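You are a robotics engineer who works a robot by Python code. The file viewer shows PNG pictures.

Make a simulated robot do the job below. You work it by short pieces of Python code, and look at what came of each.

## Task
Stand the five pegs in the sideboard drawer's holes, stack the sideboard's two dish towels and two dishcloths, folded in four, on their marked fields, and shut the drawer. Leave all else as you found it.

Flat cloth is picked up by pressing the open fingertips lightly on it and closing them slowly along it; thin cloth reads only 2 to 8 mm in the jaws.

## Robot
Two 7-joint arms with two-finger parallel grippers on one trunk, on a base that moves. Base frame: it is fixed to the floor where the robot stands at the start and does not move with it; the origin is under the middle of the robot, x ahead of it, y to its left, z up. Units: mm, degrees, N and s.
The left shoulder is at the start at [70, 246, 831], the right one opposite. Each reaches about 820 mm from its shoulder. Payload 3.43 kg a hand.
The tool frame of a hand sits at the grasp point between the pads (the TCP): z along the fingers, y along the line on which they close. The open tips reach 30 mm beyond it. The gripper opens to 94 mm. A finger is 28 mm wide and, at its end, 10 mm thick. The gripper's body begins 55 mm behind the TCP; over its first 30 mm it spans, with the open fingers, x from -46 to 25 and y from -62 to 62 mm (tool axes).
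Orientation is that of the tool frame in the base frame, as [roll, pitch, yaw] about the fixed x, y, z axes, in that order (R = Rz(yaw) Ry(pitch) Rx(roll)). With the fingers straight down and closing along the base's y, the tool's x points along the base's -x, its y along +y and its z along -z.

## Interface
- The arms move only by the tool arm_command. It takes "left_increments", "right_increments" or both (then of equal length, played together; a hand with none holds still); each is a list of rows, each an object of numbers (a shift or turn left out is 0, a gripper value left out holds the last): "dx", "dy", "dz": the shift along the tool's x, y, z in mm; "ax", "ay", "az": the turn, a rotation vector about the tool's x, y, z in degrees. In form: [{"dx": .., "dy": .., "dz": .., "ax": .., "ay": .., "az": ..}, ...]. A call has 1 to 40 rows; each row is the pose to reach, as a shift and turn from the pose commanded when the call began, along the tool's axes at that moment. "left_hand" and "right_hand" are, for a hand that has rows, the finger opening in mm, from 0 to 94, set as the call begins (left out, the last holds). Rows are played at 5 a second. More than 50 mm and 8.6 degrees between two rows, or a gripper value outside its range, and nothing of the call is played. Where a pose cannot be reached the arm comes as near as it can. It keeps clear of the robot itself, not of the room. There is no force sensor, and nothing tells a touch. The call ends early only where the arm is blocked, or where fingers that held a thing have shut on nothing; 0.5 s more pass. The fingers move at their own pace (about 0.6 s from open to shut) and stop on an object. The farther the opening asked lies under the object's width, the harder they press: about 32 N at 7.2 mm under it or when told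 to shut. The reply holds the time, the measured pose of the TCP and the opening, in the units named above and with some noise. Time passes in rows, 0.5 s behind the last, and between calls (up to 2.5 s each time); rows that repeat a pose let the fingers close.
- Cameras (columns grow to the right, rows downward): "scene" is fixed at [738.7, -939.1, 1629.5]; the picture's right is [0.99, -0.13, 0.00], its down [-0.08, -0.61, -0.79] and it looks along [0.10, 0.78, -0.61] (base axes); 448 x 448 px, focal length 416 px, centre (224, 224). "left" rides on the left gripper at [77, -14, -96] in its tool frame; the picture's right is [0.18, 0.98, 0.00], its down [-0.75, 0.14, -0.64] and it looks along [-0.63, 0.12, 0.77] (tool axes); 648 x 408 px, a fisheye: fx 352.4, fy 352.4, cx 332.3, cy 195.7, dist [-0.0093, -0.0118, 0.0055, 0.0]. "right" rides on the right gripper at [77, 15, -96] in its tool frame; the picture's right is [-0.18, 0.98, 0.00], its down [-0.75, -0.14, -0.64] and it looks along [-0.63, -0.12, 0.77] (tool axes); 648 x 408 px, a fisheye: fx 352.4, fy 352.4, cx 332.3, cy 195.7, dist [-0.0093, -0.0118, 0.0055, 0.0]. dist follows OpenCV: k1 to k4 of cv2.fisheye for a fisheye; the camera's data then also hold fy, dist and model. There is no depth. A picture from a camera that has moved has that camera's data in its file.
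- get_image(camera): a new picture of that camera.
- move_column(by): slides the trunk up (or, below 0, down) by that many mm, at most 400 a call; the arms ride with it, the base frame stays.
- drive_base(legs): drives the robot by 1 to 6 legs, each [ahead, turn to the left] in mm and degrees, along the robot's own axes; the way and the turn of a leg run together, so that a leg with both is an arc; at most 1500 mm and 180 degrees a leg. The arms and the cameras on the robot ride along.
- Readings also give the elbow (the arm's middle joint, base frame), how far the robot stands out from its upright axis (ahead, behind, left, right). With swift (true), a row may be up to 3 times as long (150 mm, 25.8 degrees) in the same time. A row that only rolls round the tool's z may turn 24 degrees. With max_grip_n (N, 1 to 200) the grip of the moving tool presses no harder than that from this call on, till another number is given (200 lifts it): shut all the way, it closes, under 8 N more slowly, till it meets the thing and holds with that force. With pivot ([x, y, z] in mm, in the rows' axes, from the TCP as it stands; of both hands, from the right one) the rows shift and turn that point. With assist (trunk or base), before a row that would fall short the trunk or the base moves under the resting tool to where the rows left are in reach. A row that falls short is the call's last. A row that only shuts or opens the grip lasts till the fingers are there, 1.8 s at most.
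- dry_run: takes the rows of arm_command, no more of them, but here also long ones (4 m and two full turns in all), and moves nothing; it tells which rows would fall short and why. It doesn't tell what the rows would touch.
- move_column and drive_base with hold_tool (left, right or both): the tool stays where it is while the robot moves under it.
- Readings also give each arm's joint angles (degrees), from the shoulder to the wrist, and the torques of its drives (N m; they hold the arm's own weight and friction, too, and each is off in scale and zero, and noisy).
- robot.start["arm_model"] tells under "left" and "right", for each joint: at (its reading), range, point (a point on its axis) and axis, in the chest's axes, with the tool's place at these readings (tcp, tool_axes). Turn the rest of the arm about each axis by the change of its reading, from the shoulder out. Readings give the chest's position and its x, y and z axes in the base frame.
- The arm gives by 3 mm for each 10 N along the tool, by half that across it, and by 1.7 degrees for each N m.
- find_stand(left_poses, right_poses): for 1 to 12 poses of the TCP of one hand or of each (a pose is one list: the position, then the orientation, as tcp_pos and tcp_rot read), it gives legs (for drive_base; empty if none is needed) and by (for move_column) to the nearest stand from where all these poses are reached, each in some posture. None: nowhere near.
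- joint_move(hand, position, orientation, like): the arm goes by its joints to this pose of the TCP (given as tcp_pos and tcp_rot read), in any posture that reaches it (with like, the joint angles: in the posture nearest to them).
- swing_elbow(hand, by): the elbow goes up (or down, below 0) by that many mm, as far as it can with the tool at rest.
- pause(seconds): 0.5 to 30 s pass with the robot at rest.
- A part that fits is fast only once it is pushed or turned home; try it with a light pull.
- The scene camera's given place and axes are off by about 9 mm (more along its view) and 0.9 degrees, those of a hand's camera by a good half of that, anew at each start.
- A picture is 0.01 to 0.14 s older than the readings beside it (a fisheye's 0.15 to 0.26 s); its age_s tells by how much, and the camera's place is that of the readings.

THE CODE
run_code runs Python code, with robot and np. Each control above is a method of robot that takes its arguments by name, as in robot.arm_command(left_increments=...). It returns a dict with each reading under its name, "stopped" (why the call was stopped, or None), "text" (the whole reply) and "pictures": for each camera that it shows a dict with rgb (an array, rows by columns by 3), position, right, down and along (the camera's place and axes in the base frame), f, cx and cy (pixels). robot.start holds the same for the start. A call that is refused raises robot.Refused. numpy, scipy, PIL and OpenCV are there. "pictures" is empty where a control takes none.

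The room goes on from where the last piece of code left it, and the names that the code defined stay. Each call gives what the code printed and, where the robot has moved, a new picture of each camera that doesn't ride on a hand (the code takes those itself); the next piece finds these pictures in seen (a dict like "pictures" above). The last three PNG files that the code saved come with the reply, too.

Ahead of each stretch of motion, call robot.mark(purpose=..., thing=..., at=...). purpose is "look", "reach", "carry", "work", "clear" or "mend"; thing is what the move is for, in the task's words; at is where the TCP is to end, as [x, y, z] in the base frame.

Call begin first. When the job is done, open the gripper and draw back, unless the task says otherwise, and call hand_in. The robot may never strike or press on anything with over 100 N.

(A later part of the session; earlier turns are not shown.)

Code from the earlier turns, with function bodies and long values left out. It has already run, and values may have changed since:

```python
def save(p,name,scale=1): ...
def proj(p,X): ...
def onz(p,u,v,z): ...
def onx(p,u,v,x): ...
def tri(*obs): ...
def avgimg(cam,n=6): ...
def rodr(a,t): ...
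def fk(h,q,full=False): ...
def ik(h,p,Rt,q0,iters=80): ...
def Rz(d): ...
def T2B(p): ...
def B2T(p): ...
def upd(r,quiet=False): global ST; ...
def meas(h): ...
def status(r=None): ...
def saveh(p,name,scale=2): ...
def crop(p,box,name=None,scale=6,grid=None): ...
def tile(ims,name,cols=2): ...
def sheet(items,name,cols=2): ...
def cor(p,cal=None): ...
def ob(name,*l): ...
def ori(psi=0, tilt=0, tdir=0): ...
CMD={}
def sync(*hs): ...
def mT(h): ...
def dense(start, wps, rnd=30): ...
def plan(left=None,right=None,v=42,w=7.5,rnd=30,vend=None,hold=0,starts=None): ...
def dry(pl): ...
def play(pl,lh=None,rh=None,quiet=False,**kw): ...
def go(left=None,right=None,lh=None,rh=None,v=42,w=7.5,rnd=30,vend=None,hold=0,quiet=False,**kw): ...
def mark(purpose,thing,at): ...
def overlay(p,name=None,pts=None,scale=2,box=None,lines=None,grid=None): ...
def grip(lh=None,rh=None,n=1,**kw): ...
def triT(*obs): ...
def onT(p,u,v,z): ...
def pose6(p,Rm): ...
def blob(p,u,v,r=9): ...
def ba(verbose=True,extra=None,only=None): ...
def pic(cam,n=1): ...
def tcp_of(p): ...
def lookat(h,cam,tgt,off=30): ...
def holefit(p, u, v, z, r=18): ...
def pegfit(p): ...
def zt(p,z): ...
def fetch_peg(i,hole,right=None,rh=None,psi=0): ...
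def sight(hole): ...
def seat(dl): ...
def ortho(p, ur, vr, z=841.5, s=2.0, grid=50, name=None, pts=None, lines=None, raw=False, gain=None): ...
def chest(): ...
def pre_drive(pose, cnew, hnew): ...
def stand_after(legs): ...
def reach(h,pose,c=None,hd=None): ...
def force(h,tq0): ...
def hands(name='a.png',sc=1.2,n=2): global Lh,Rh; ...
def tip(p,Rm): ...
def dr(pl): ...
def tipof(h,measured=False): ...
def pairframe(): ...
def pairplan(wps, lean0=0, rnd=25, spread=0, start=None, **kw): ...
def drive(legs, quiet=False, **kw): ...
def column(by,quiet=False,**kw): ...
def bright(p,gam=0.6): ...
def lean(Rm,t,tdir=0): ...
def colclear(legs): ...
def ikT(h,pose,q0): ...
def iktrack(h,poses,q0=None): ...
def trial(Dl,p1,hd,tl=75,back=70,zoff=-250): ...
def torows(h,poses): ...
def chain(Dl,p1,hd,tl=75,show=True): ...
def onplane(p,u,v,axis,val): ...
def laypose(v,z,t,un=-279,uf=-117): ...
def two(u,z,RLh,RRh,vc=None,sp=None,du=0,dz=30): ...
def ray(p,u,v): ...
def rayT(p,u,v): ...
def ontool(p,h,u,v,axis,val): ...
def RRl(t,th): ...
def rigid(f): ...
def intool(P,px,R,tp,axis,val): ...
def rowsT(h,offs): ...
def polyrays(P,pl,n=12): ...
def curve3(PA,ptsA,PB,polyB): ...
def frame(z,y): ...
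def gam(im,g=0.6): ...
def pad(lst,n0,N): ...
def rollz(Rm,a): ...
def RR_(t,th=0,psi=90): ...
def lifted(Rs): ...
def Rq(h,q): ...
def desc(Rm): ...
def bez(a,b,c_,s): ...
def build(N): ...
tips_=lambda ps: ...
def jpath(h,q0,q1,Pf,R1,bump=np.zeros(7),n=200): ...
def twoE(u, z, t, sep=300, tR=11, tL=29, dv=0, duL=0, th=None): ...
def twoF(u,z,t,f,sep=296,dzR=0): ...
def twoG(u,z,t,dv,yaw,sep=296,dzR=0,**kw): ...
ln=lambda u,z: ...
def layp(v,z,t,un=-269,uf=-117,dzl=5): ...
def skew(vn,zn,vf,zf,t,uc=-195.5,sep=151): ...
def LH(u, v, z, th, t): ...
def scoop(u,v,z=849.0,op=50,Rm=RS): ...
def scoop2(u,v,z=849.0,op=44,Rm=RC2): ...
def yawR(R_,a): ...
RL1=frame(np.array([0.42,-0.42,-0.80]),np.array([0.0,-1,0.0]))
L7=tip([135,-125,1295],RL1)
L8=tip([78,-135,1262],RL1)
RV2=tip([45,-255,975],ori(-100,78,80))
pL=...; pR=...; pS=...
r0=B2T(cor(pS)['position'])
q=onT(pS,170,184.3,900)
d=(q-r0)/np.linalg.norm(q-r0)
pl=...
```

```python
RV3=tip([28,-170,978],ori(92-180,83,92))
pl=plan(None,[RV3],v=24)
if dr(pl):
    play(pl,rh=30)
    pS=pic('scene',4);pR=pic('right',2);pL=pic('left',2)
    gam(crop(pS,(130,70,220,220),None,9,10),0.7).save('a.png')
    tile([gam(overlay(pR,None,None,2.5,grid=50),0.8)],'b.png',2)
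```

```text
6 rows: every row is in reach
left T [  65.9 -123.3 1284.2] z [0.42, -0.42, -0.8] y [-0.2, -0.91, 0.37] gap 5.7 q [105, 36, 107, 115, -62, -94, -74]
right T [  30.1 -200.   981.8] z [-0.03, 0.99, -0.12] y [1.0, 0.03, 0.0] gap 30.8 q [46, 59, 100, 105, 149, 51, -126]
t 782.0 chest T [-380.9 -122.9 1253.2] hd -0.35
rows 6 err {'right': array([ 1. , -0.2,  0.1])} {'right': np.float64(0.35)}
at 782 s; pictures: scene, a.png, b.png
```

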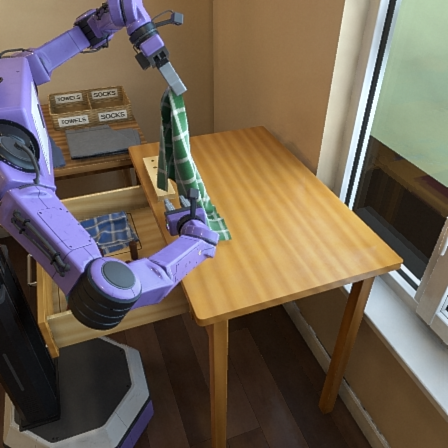

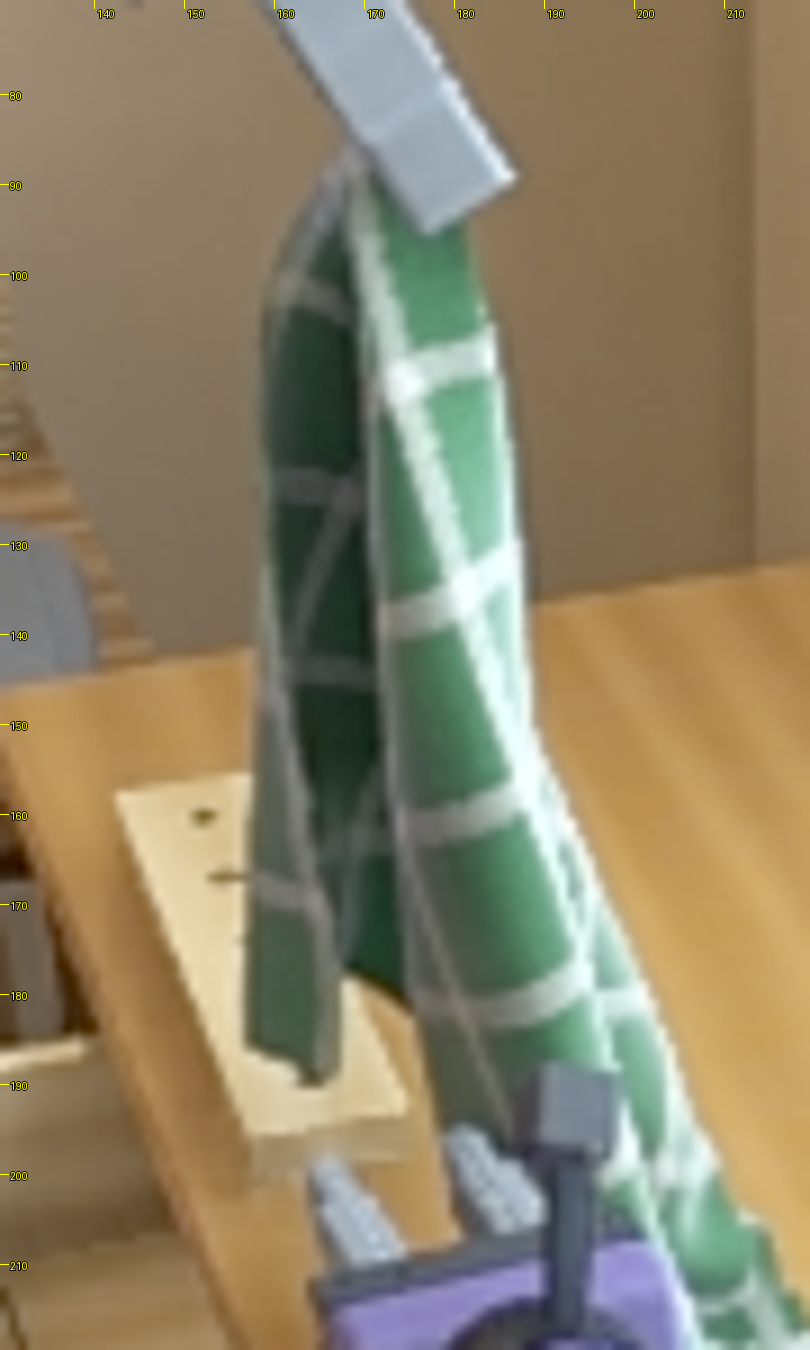

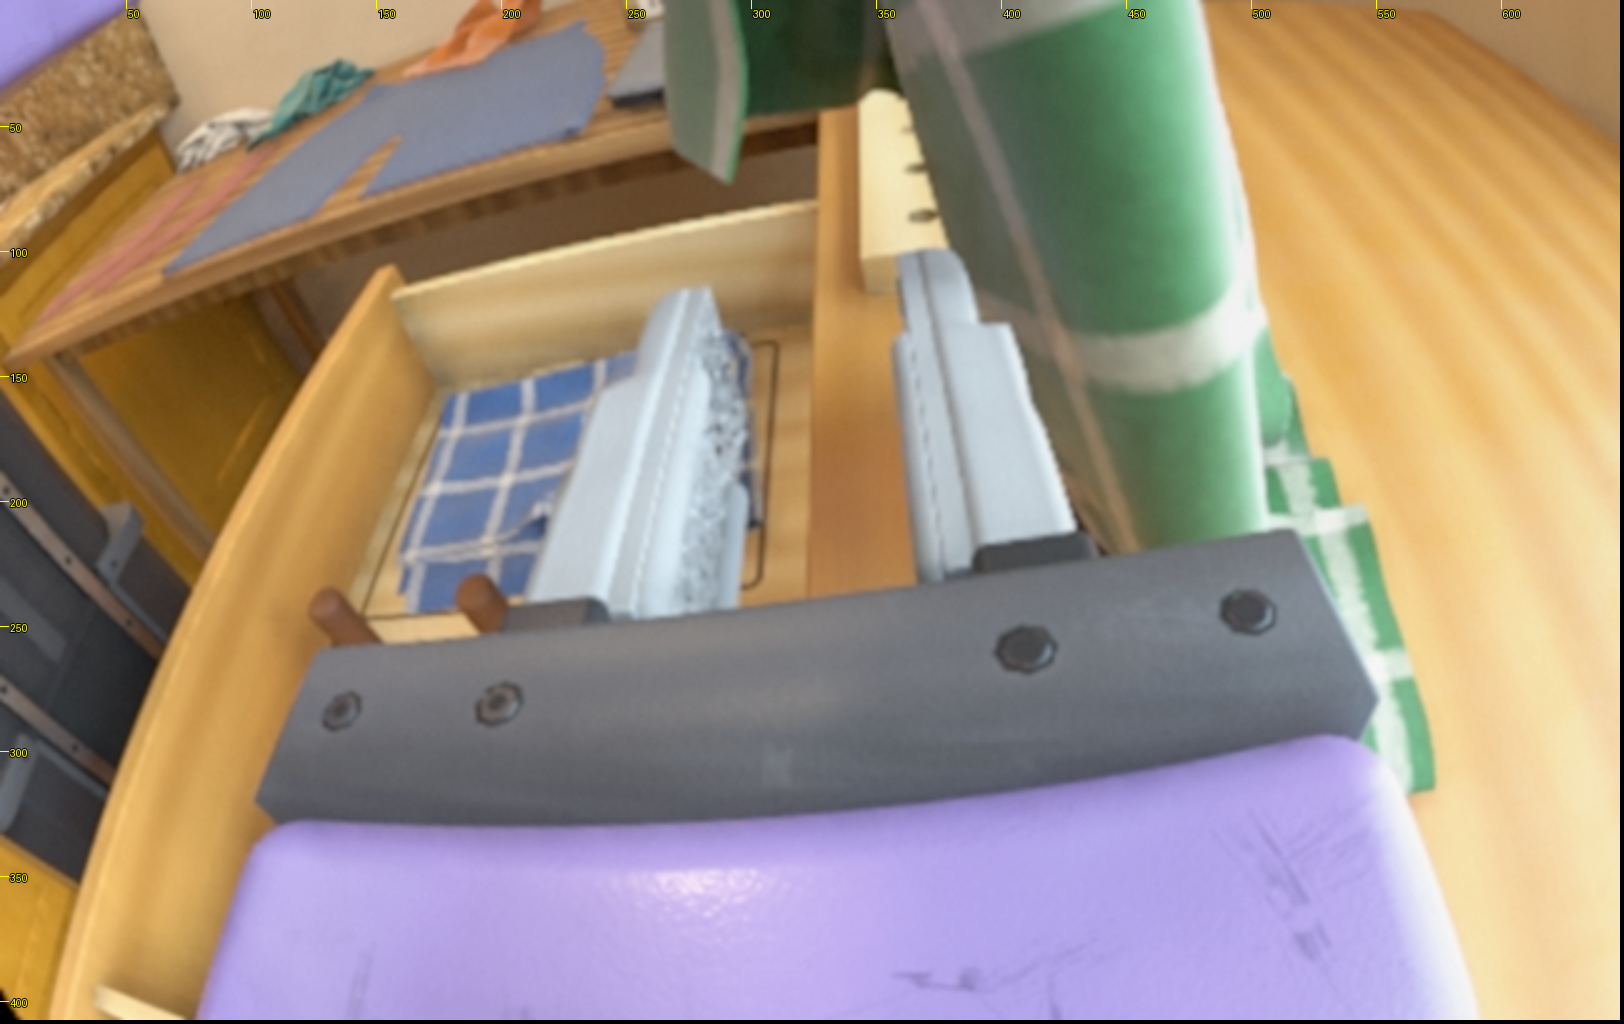

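```python
print(triT((pR,292,72.5),(pS,166,190.3)))
ims=[];PS_=[]
for k in range(3):
    robot.pause(seconds=1.3)
    a=pic('scene',2);b=pic('right',1);PS_.append((a,b))
    ims+= [gam(crop(a,(148,140,184,200),None,8,10),0.7),gam(crop(b,(250,0,340,90),None,5.3,10),0.8)]
tile(ims,'a.png',4)
```

```text
(array([  16.7, -148.6, 1000.9]), [0.4, 0.4])
at 789 s; pictures: scene, a.png
```

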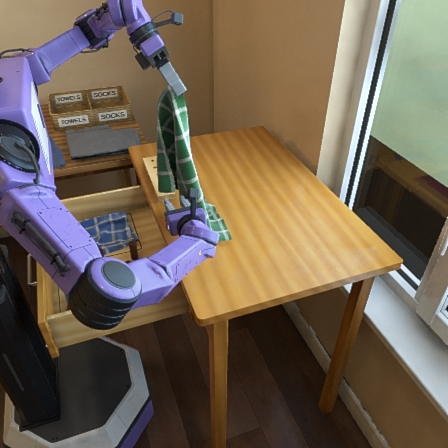

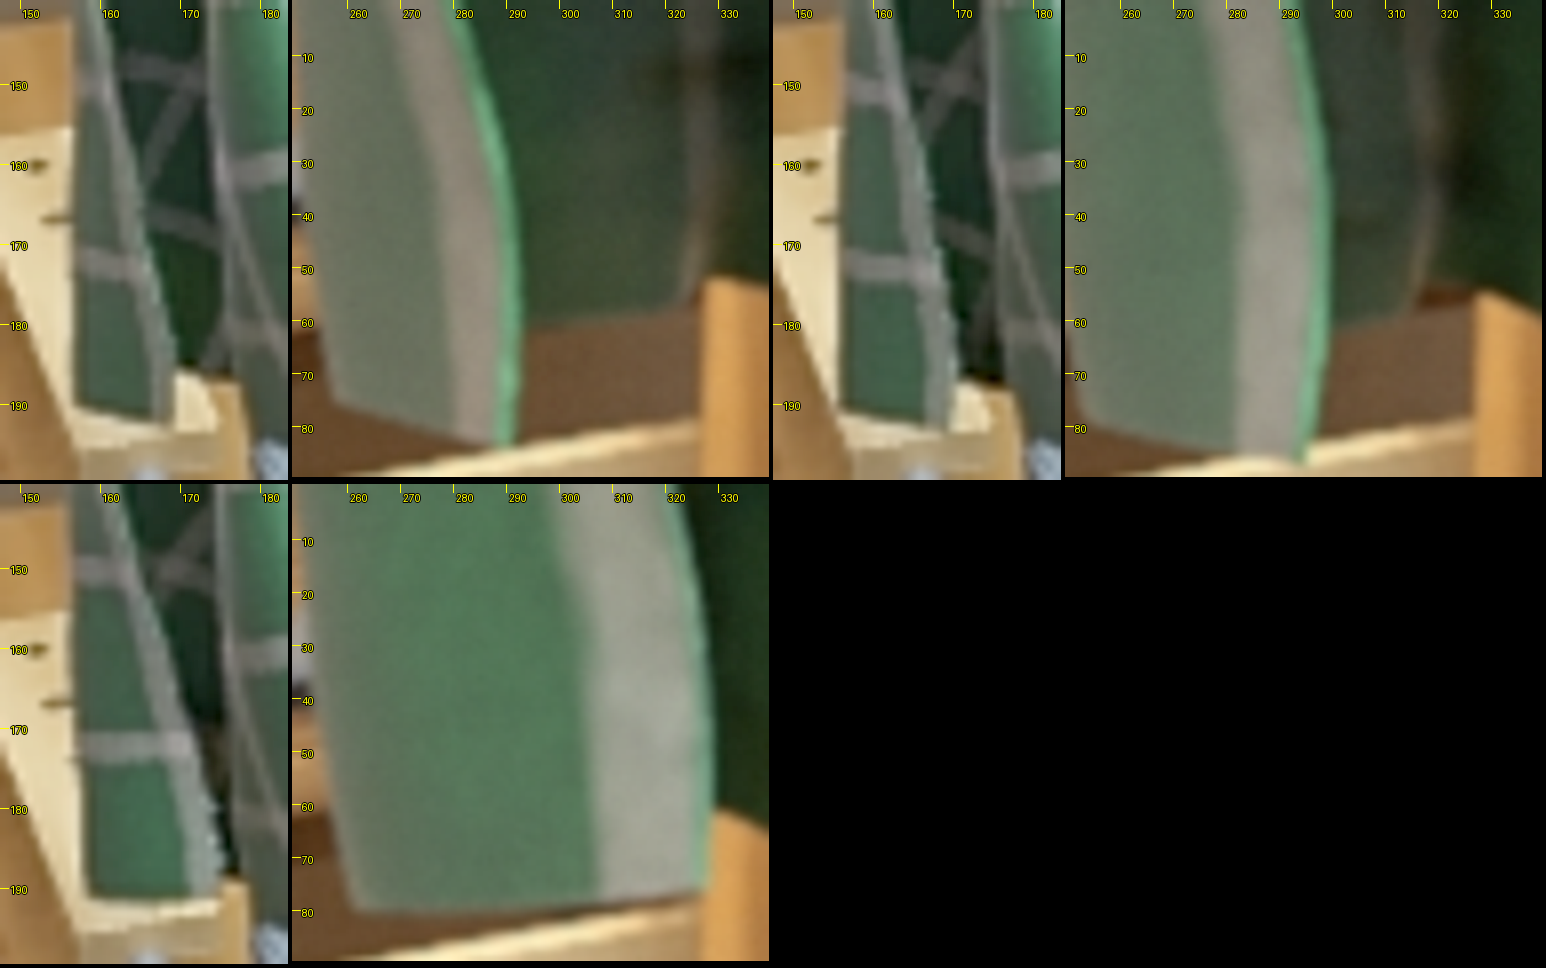

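```python
ims=[];PS_=[]
for k,dt in enumerate((3,2,1.5)):
    robot.pause(seconds=dt)
    a=pic('scene',2);b=pic('right',1);PS_.append((a,b))
    ims+= [gam(crop(a,(148,130,194,210),None,6,10),0.7),gam(crop(b,(230,0,400,130),None,3.7,10),0.8)]
tile(ims,'a.png',4)
```

```text
at 798 s; pictures: scene, a.png
```

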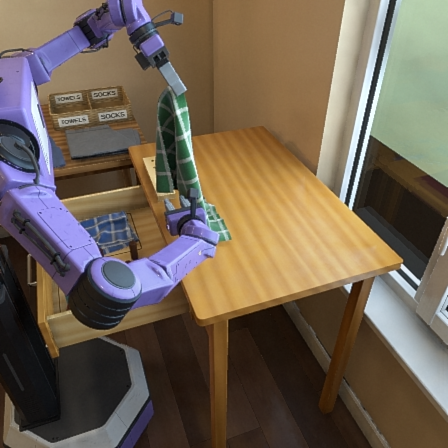

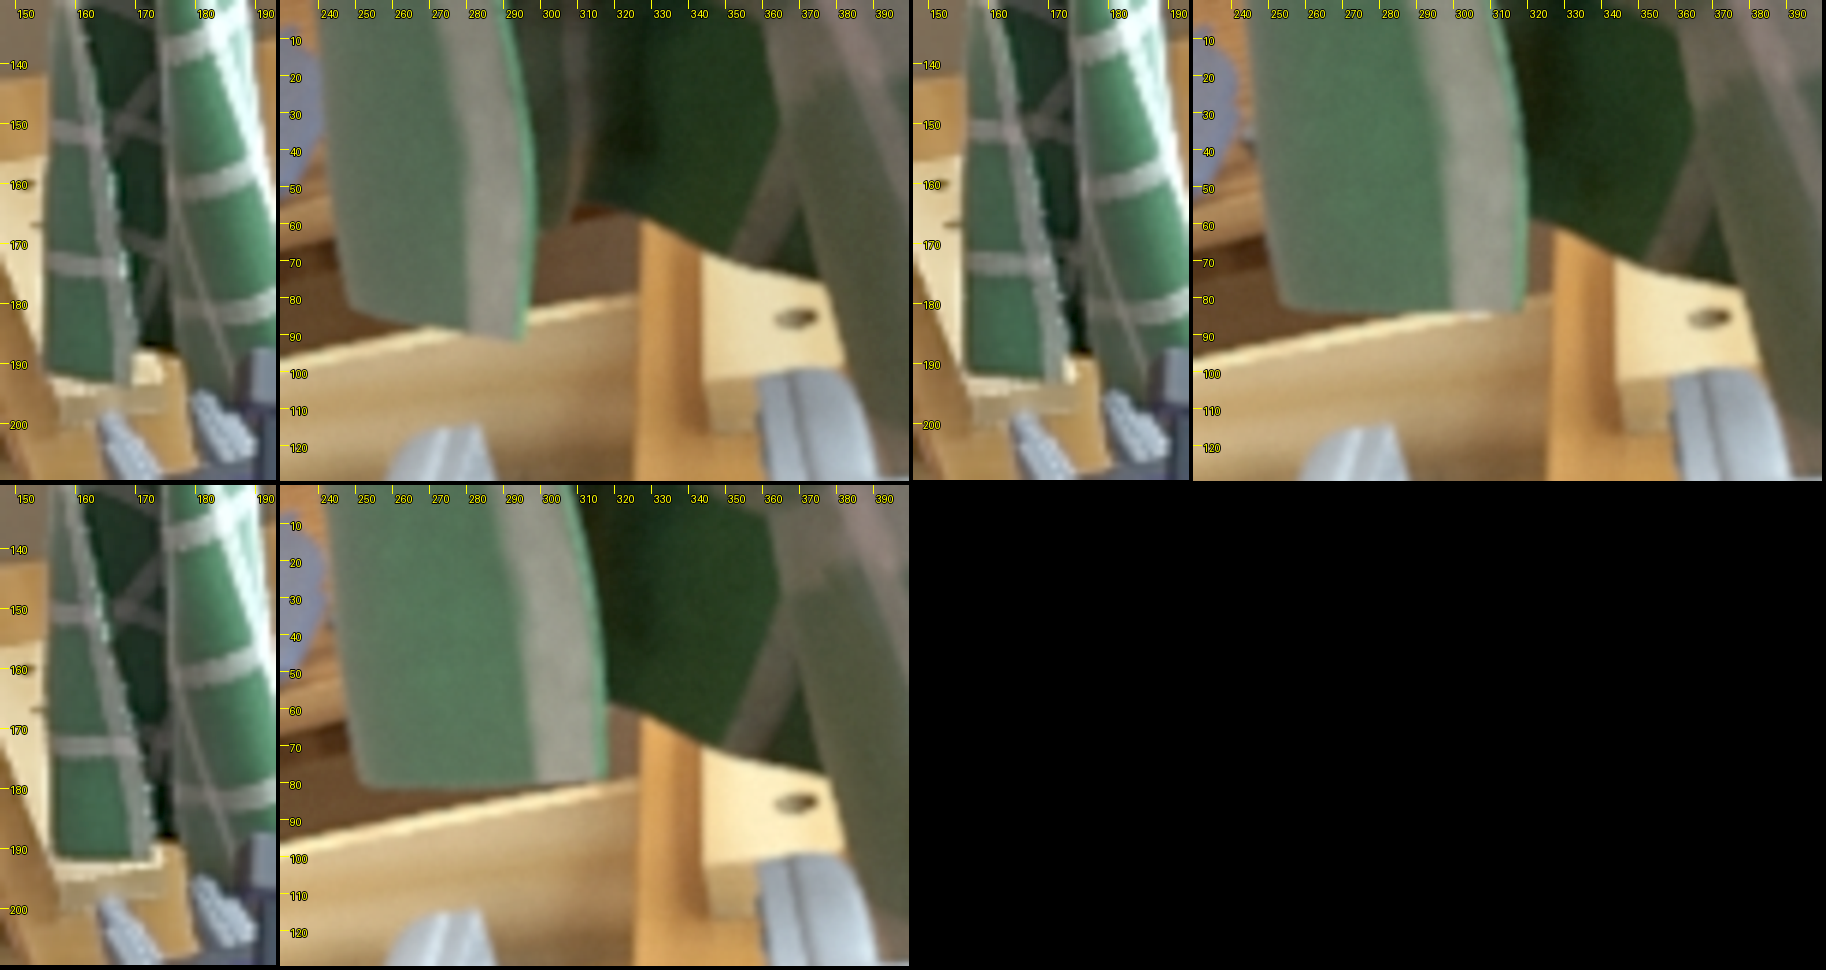

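```python
for (a,b),(br,bs) in zip(PS_,[((295,91),(168.8,193.6)),((318,83),(172,193)),((317,79),(173.3,191.5))]):
    X,e=triT((b,*br),(a,*bs));print(np.round(X,1),e)
a,b=PS_[-1];Xb=triT((b,317,79),(a,173.3,191.5))[0]
for z in (Xb[2],Xb[2]-3):
    print([np.round(onT(b,*q,z)).tolist() for q in [(317,79),(298,80),(275,81),(252,80),(322,58),(345,70),(378,78)]])
    print([np.round(onT(a,*q,z)).tolist() for q in [(173.3,191.5),(169,191.7),(162,192),(156.7,191.3)]])
print('stripe',triT((b,306,-0),(a,170,173)))
print(tipof('right',True),B2T(b['position']))
tile([gam(overlay(b,None,None,2,grid=50),0.8),gam(crop(a,(140,70,230,240),None,4.8,10),0.7)],'a.png',2)
```

```text
[  20.1 -165.9 1000.1] [0.5, 0.5]
[  29.6 -163.6  999.7] [0.6, 0.6]
[  31.4 -171.8 1007.5] [0.9, 0.9]
[[31.0, -174.0, 1007.0], [24.0, -172.0, 1007.0], [14.0, -169.0, 1007.0], [2.0, -163.0, 1007.0], [33.0, -154.0, 1007.0], [42.0, -170.0, 1007.0], [54.0, -180.0, 1007.0]]
[[32.0, -170.0, 1007.0], [21.0, -167.0, 1007.0], [3.0, -162.0, 1007.0], [-10.0, -154.0, 1007.0]]
[[30.0, -168.0, 1004.0], [22.0, -166.0, 1004.0], [12.0, -163.0, 1004.0], [0.0, -157.0, 1004.0], [32.0, -148.0, 1004.0], [42.0, -164.0, 1004.0], [55.0, -175.0, 1004.0]]
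[[33.0, -166.0, 1004.0], [22.0, -163.0, 1004.0], [4.0, -158.0, 1004.0], [-9.0, -149.0, 1004.0]]
stripe (array([  32.8, -124.2, 1032.4]), [6.8, 6.8])
[  29.2 -170.2  978.1] [  46.5 -285.6 1069.4]
at 798 s; pictures: a.png
```

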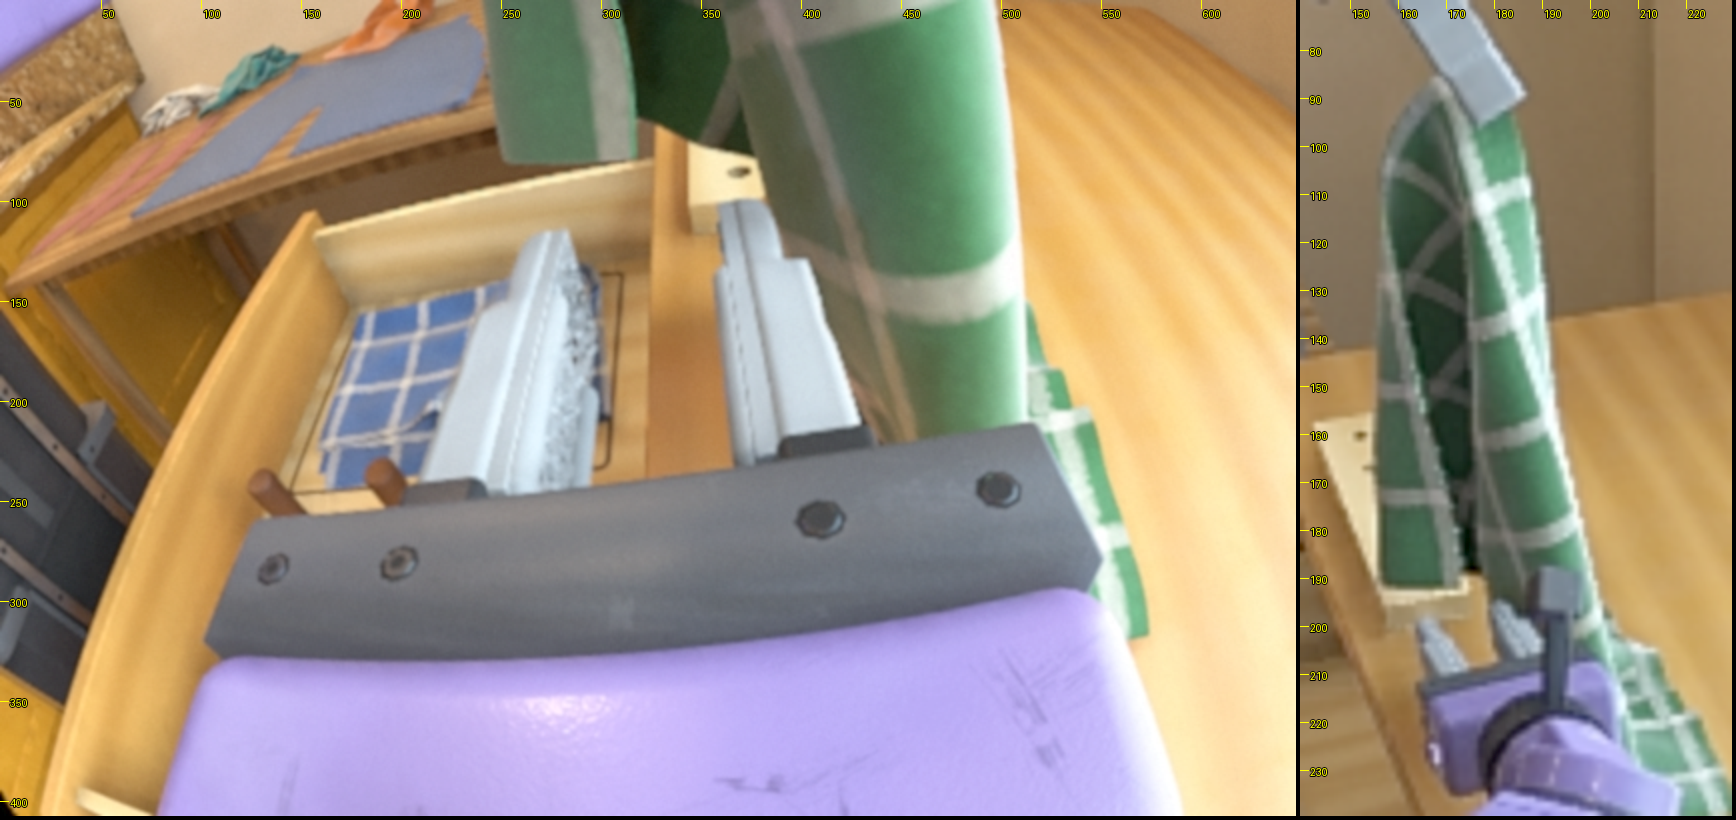

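```python
def RH(az,tl=88): return ori(az-180,tl,az)
B0=tip([7,-153,973],RH(147))
pl=plan(None,[tip([16,-166,973],RH(118,86)),B0],v=22,w=6,rnd=15)
print(iktrack('right',pl['right'])[::3])
if dr(pl):
    play(pl,rh=34)
    robot.pause(seconds=2)
    ims=[];PS_=[]
    for k in range(2):
        if k: robot.pause(seconds=0.7)
        a=pic('scene',2);b=pic('right',1);PS_.append((a,b))
        ims+= [gam(crop(a,(140,130,210,230),None,6,10),0.7),gam(overlay(b,None,None,1.5,grid=50),0.8)]
    tile(ims,'a.png',2)
```

```text
[([47, 58, 100, 103, 147, 54, -126], 0), ([53, 49, 96, 91, 138, 77, -133], 0), ([59, 37, 91, 76, 128, 100, -143], 0), ([64, 24, 84, 61, 116, 123, -159], 0)]
12 rows: every row is in reach
left T [  66.  -122.8 1284.1] z [0.42, -0.42, -0.8] y [-0.2, -0.91, 0.37] gap 5.7 q [105, 36, 107, 115, -62, -94, -74]
right T [  34.2 -169.8  974.1] z [-0.84, 0.55, -0.04] y [0.55, 0.84, 0.0] gap 33.9 q [66, 19, 81, 55, 111, 132, -167]
t 803.2 chest T [-380.9 -122.7 1253.2] hd -0.35
rows 12 err {'right': array([ 2. , -0.5,  0.1])} {'right': np.float64(0.3)}
at 806 s; pictures: scene, a.png
```

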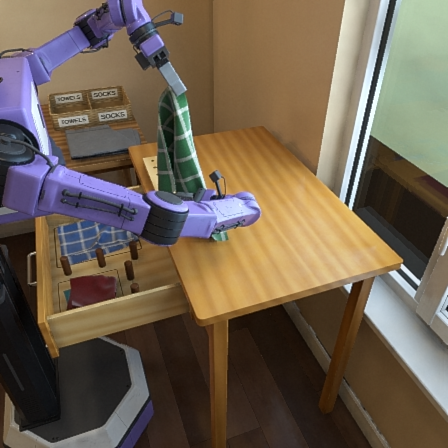

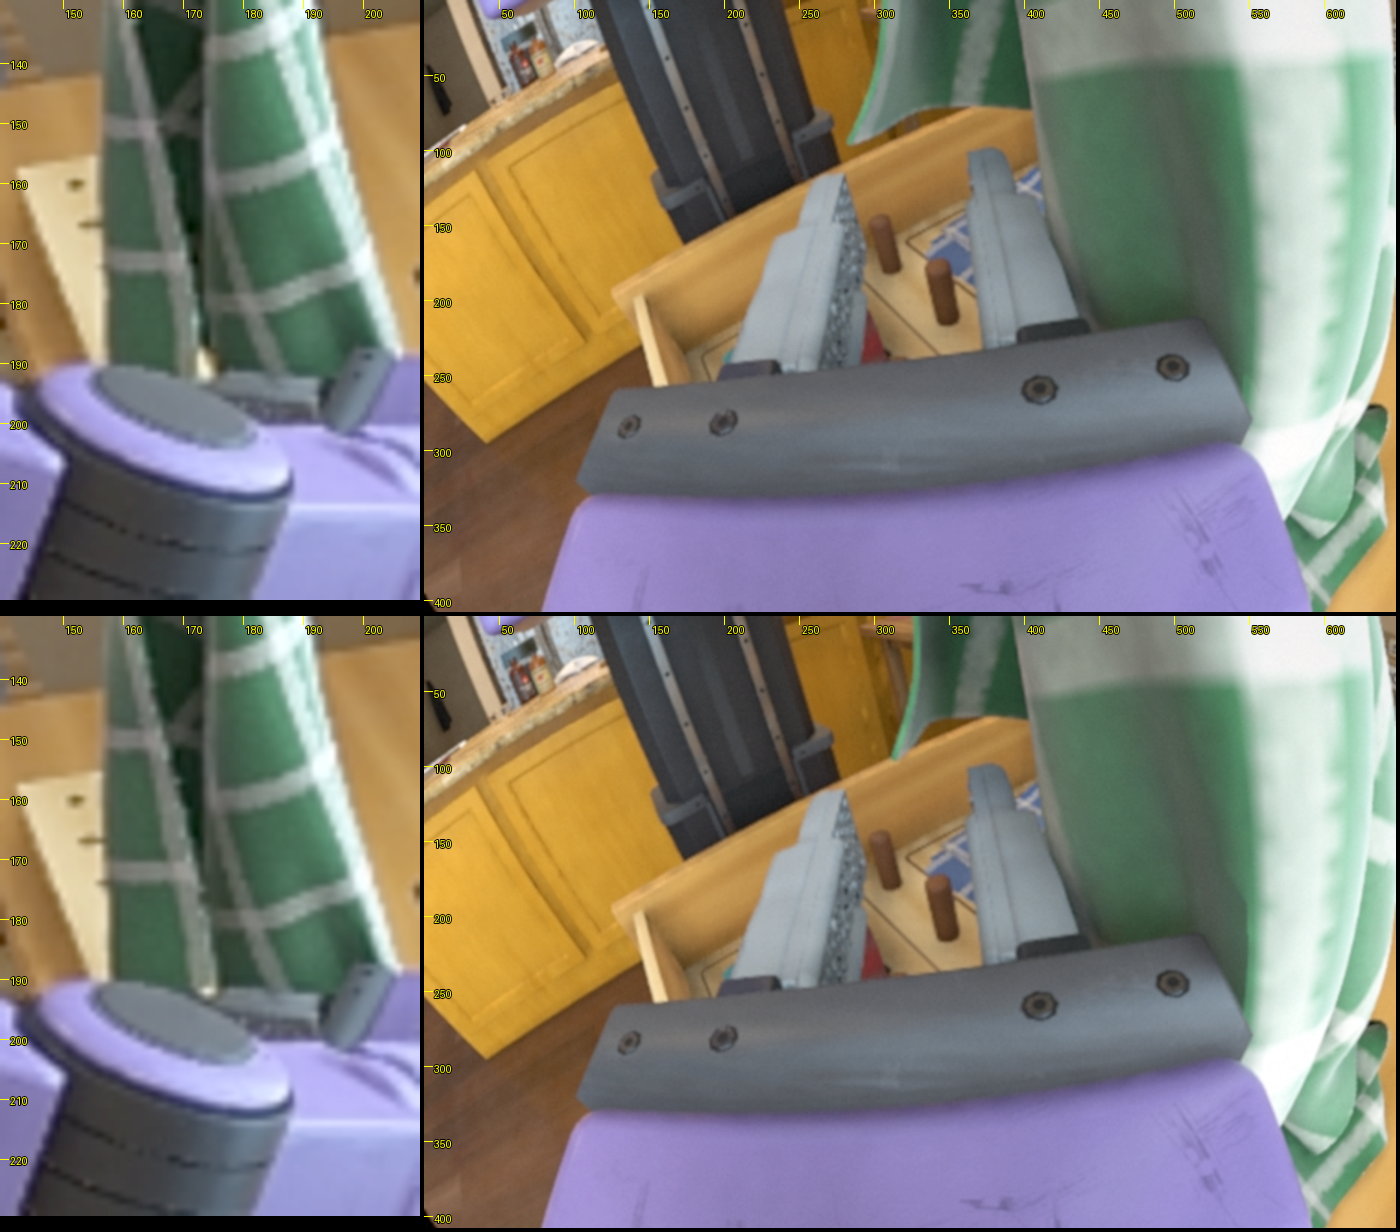

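```python
pT,RT=mT('right')
for (a,b),(br,bs) in zip(PS_,[((283,95),(171.5,192.3)),((313,94),(175,192.3))]):
    X,e=triT((b,*br),(a,*bs));print(np.round(X,1),e,np.round(RT.T@(X-pT)-[0,0,30],1))
    for z in (998,1002): print('  ',z,[np.round(RT.T@(onT(b,*q,z)-pT)-[0,0,30]).tolist() for q in ([br,(310,80),(330,72),(360,70)] if br[0]<300 else [br,(328,75),(345,68),(370,68)])])
for tl_ in (88,80,72):
    B1=tip(tips_(B0)+[0,0,50],RH(147,tl_));print(tl_,iktrack('right',[B1]))
```

```text
[  26.3 -174.  1007.7] [0.7, 0.7] [ 33.8  -7.7 -27. ]
   998 [[25.0, -13.0, -6.0], [25.0, -2.0, 4.0], [25.0, 7.0, 9.0], [25.0, 19.0, 6.0]]
   1002 [[29.0, -11.0, -15.0], [29.0, -1.0, -6.0], [29.0, 7.0, -1.0], [29.0, 19.0, -4.0]]
[  36.1 -169.2 1005.7] [2.1, 2.1] [ 31.5   1.6 -32.5]
   998 [[25.0, -0.0, -11.0], [25.0, 6.0, 6.0], [25.0, 13.0, 11.0], [25.0, 24.0, 7.0]]
   1002 [[28.0, 1.0, -19.0], [29.0, 6.0, -4.0], [29.0, 13.0, 1.0], [29.0, 23.0, -4.0]]
88 [([69, 24, 85, 65, 115, 128, -157], 0)]
80 [([72, 27, 85, 70, 114, 121, -151], 0)]
72 [([75, 29, 85, 75, 112, 115, -145], 0)]
at 806 s; pictures: none, as the robot has not moved
```

```python
Rr=RH(147,86)
B1=tip(tips_(B0)+[0,0,52]-3*Rr[:,1]+2*Rr[:,2],Rr)
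pl=plan(None,[B1],v=16)
if dr(pl):
    mark('reach','green dish towel',B1[0])
    play(pl,rh=34)
    a=pic('scene',2);b=pic('right',1)
    tile([gam(crop(a,(140,130,210,230),None,6,10),0.7),gam(overlay(b,None,None,2,grid=50),0.8)],'a.png',2)
```

```text
6 rows: every row is in reach
left T [  65.9 -123.  1284.2] z [0.42, -0.42, -0.8] y [-0.2, -0.91, 0.37] gap 5.9 q [105, 36, 107, 115, -62, -94, -74]
right T [  30.4 -171.2 1026.6] z [-0.83, 0.55, -0.07] y [0.55, 0.84, -0.0] gap 33.9 q [70, 26, 85, 67, 115, 126, -155]
t 810.0 chest T [-380.9 -122.8 1253.2] hd -0.35
rows 6 err {'right': array([ 1.6, -0.5, -0.4])} {'right': np.float64(0.31)}
at 810 s; pictures: scene, a.png
```

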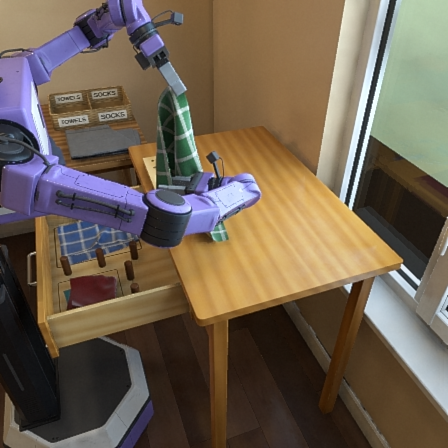

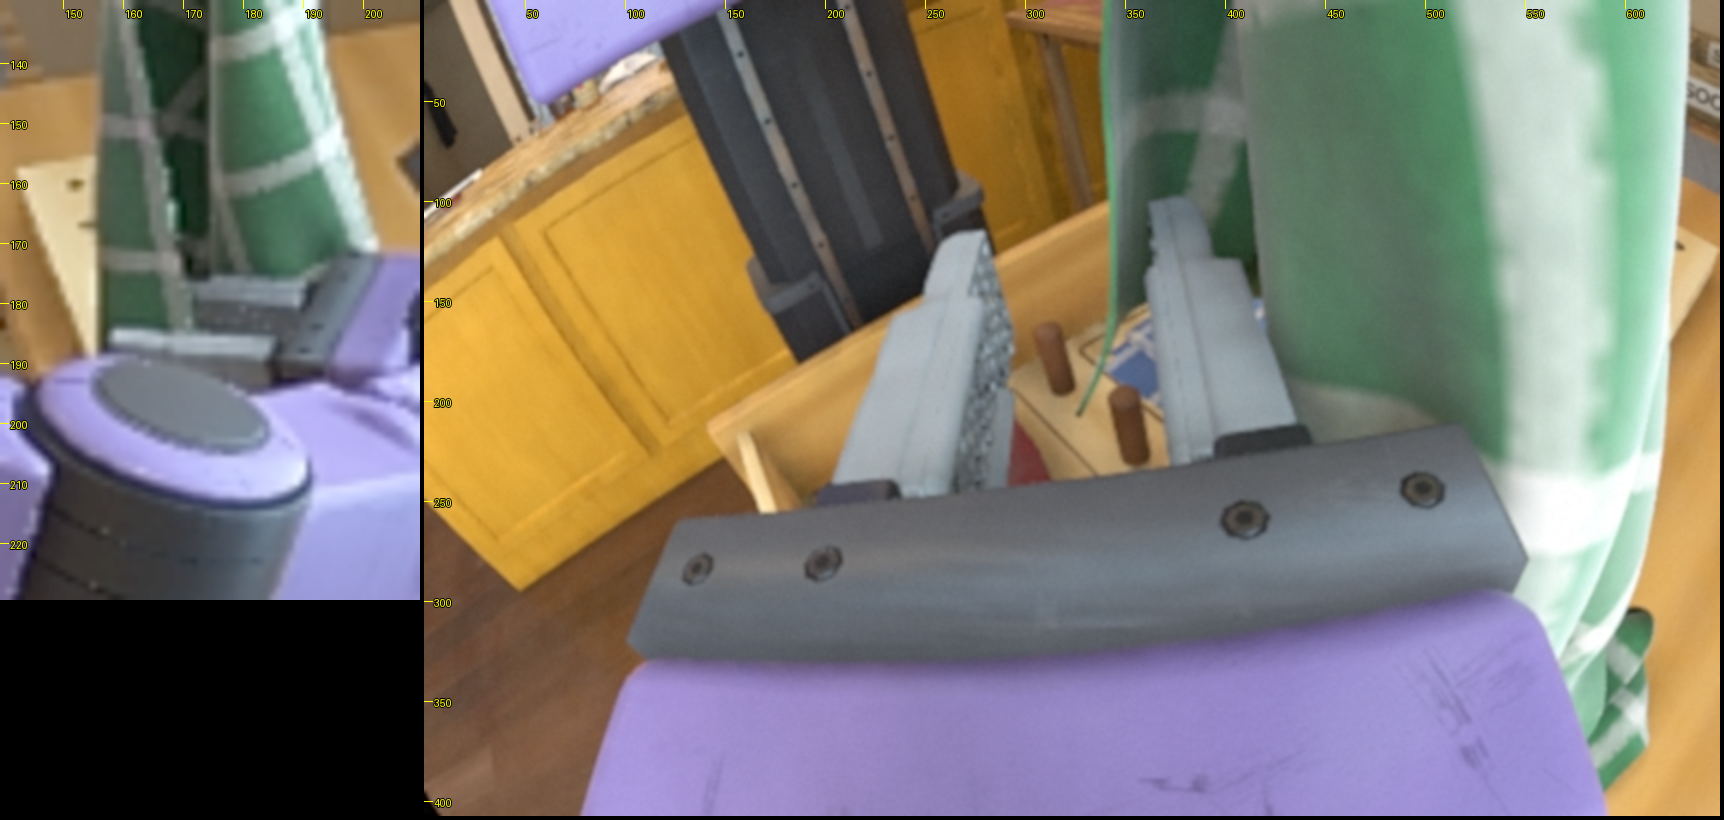

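```python
print([np.round(mT('right')[1].T@(onT(b,327,207,z)-mT('right')[0])-[0,0,30]) for z in (1000,1004,1008)])
grip(rh=0,n=4,max_grip_n=200)
a=pic('scene',2);b=pic('right',1)
tile([gam(crop(a,(140,130,210,230),None,6,10),0.7),gam(overlay(b,None,None,2,grid=50),0.8)],'a.png',2)
```

```text
[array([-26.,  -5., -19.]), array([-22.,  -4., -23.]), array([-18.,  -3., -27.])]
left T [  65.7 -122.9 1284.2] z [0.42, -0.42, -0.8] y [-0.2, -0.91, 0.37] gap 5.7 q [105, 36, 107, 115, -62, -94, -74]
right T [  30.2 -171.3 1026.3] z [-0.83, 0.55, -0.07] y [0.55, 0.84, -0.0] gap 5.7 q [70, 26, 85, 67, 115, 126, -155]
t 813.8 chest T [-381.  -122.6 1253.2] hd -0.35
rows 4 err {'right': array([ 1.5, -0.6, -0.7])} {'right': np.float64(0.32)}
at 814 s; pictures: scene, a.png
```

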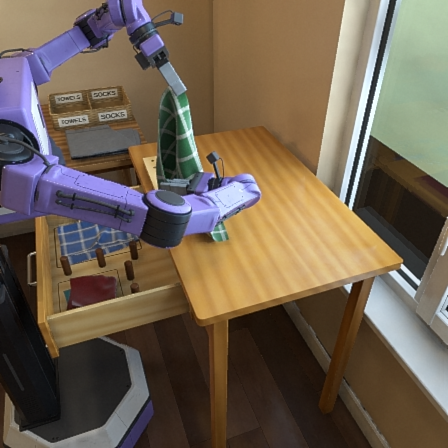

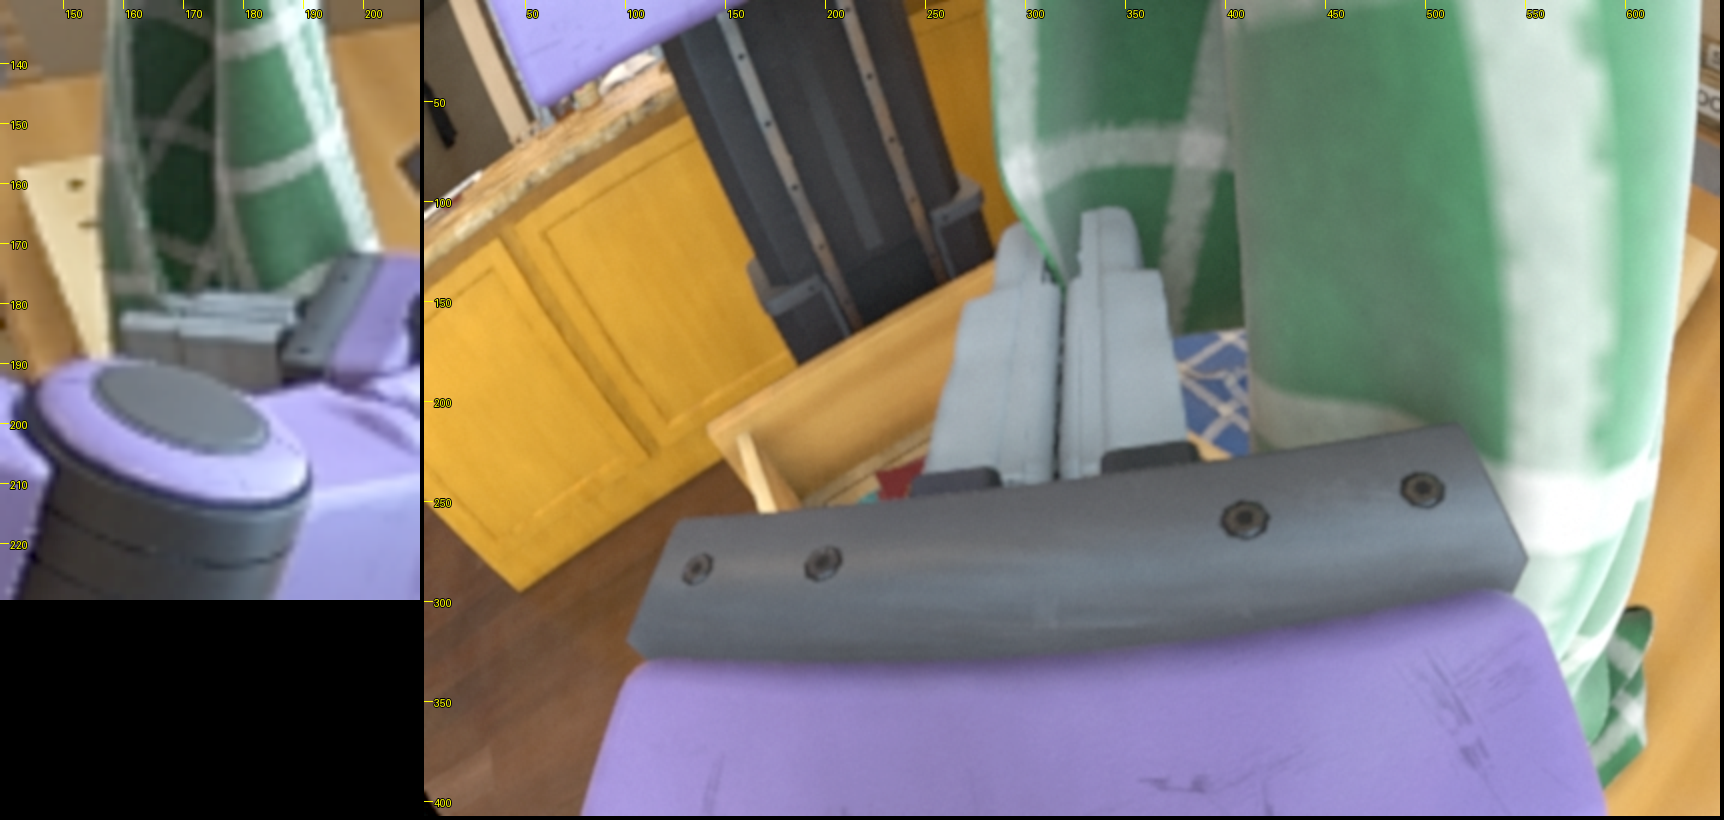

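```python
LW=[tip([98,-95,1288],frame([0.45,-0.15,-0.88],[0.62,-0.72,0.4])),tip([120,-70,1280],ori(-90,20,0))]
RW_=[tip([65,-245,1105],RH(112,58)),tip([120,-322,1262],ori(-90,15,0))]
pl=plan(LW,RW_,v=26,w=7,rnd=50)
print('sep',[round(np.linalg.norm(tips_(a)-tips_(b))) for a,b in zip(pl['left'],pl['right'])])
ex=lambda a,b:np.linalg.norm((tips_(a)-28*a[1][:,2]-14*a[1][:,0])-(tips_(b)-22*b[1][:,2]+14*b[1][:,0]))
print('hem',round(ex(CMD['left'],CMD['right'])),[round(ex(a,b)) for a,b in zip(pl['left'],pl['right'])])
dr(pl);print(iktrack('left',pl['left'])[::4],iktrack('right',pl['right'])[::4])
```

```text
sep [246, 241, 237, 234, 232, 232, 232, 231, 230, 228, 226, 225, 225, 228, 232, 238, 244, 249, 253]
hem 244 [241, 237, 234, 232, 231, 232, 232, 230, 226, 222, 218, 214, 212, 212, 213, 216, 220, 223, 225]
19 rows: every row is in reach
[([106, 36, 106, 115, -61, -95, -71], 0), ([116, 34, 99, 111, -55, -100, -45], 0), ([124, 32, 92, 105, -47, -105, -23], 0), ([128, 30, 86, 101, -43, -106, -7], 0), ([131, 27, 81, 96, -38, -107, 7], 0)] [([70, 29, 86, 70, 117, 122, -151], 0), ([76, 48, 92, 89, 120, 100, -125], 0), ([87, 61, 94, 102, 112, 88, -101], 0), ([105, 60, 92, 106, 91, 97, -82], 0), ([122, 52, 86, 104, 70, 114, -76], 0)]
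at 816 s; pictures: scene
```

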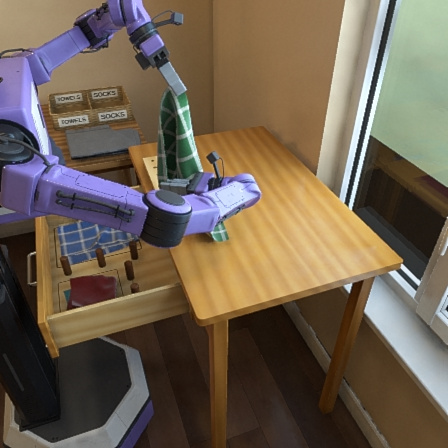

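```python
mark('work','green dish towel',RW_[-1][0])
play(pl)
pS=pic('scene',4);pR=pic('right',2);pL=pic('left',2)
gam(crop(pS,(130,40,300,280),None,6,10),0.7).save('a.png')
tile([gam(overlay(pL,None,None,1.5,grid=50),0.8),gam(overlay(pR,None,None,1.5,grid=50),0.8)],'b.png',2)
```

```text
left T [ 109.6  -70.8 1306.5] z [0.35, 0.0, -0.94] y [0.94, -0.0, 0.35] gap 5.7 q [132, 27, 80, 95, -37, -107, 11]
right T [ 112.7 -322.6 1291.3] z [0.26, -0.0, -0.97] y [0.97, -0.01, 0.26] gap 5.5 q [127, 49, 82, 102, 66, 118, -76]
t 820.8 chest T [-380.9 -122.5 1253.3] hd -0.35
rows 19 err {'left': array([-0.1, -0.8, -1.7]), 'right': array([ 0.5, -0.6,  0.3])} {'left': np.float64(0.25), 'right': np.float64(0.51)}
at 821 s; pictures: scene, a.png, b.png
```

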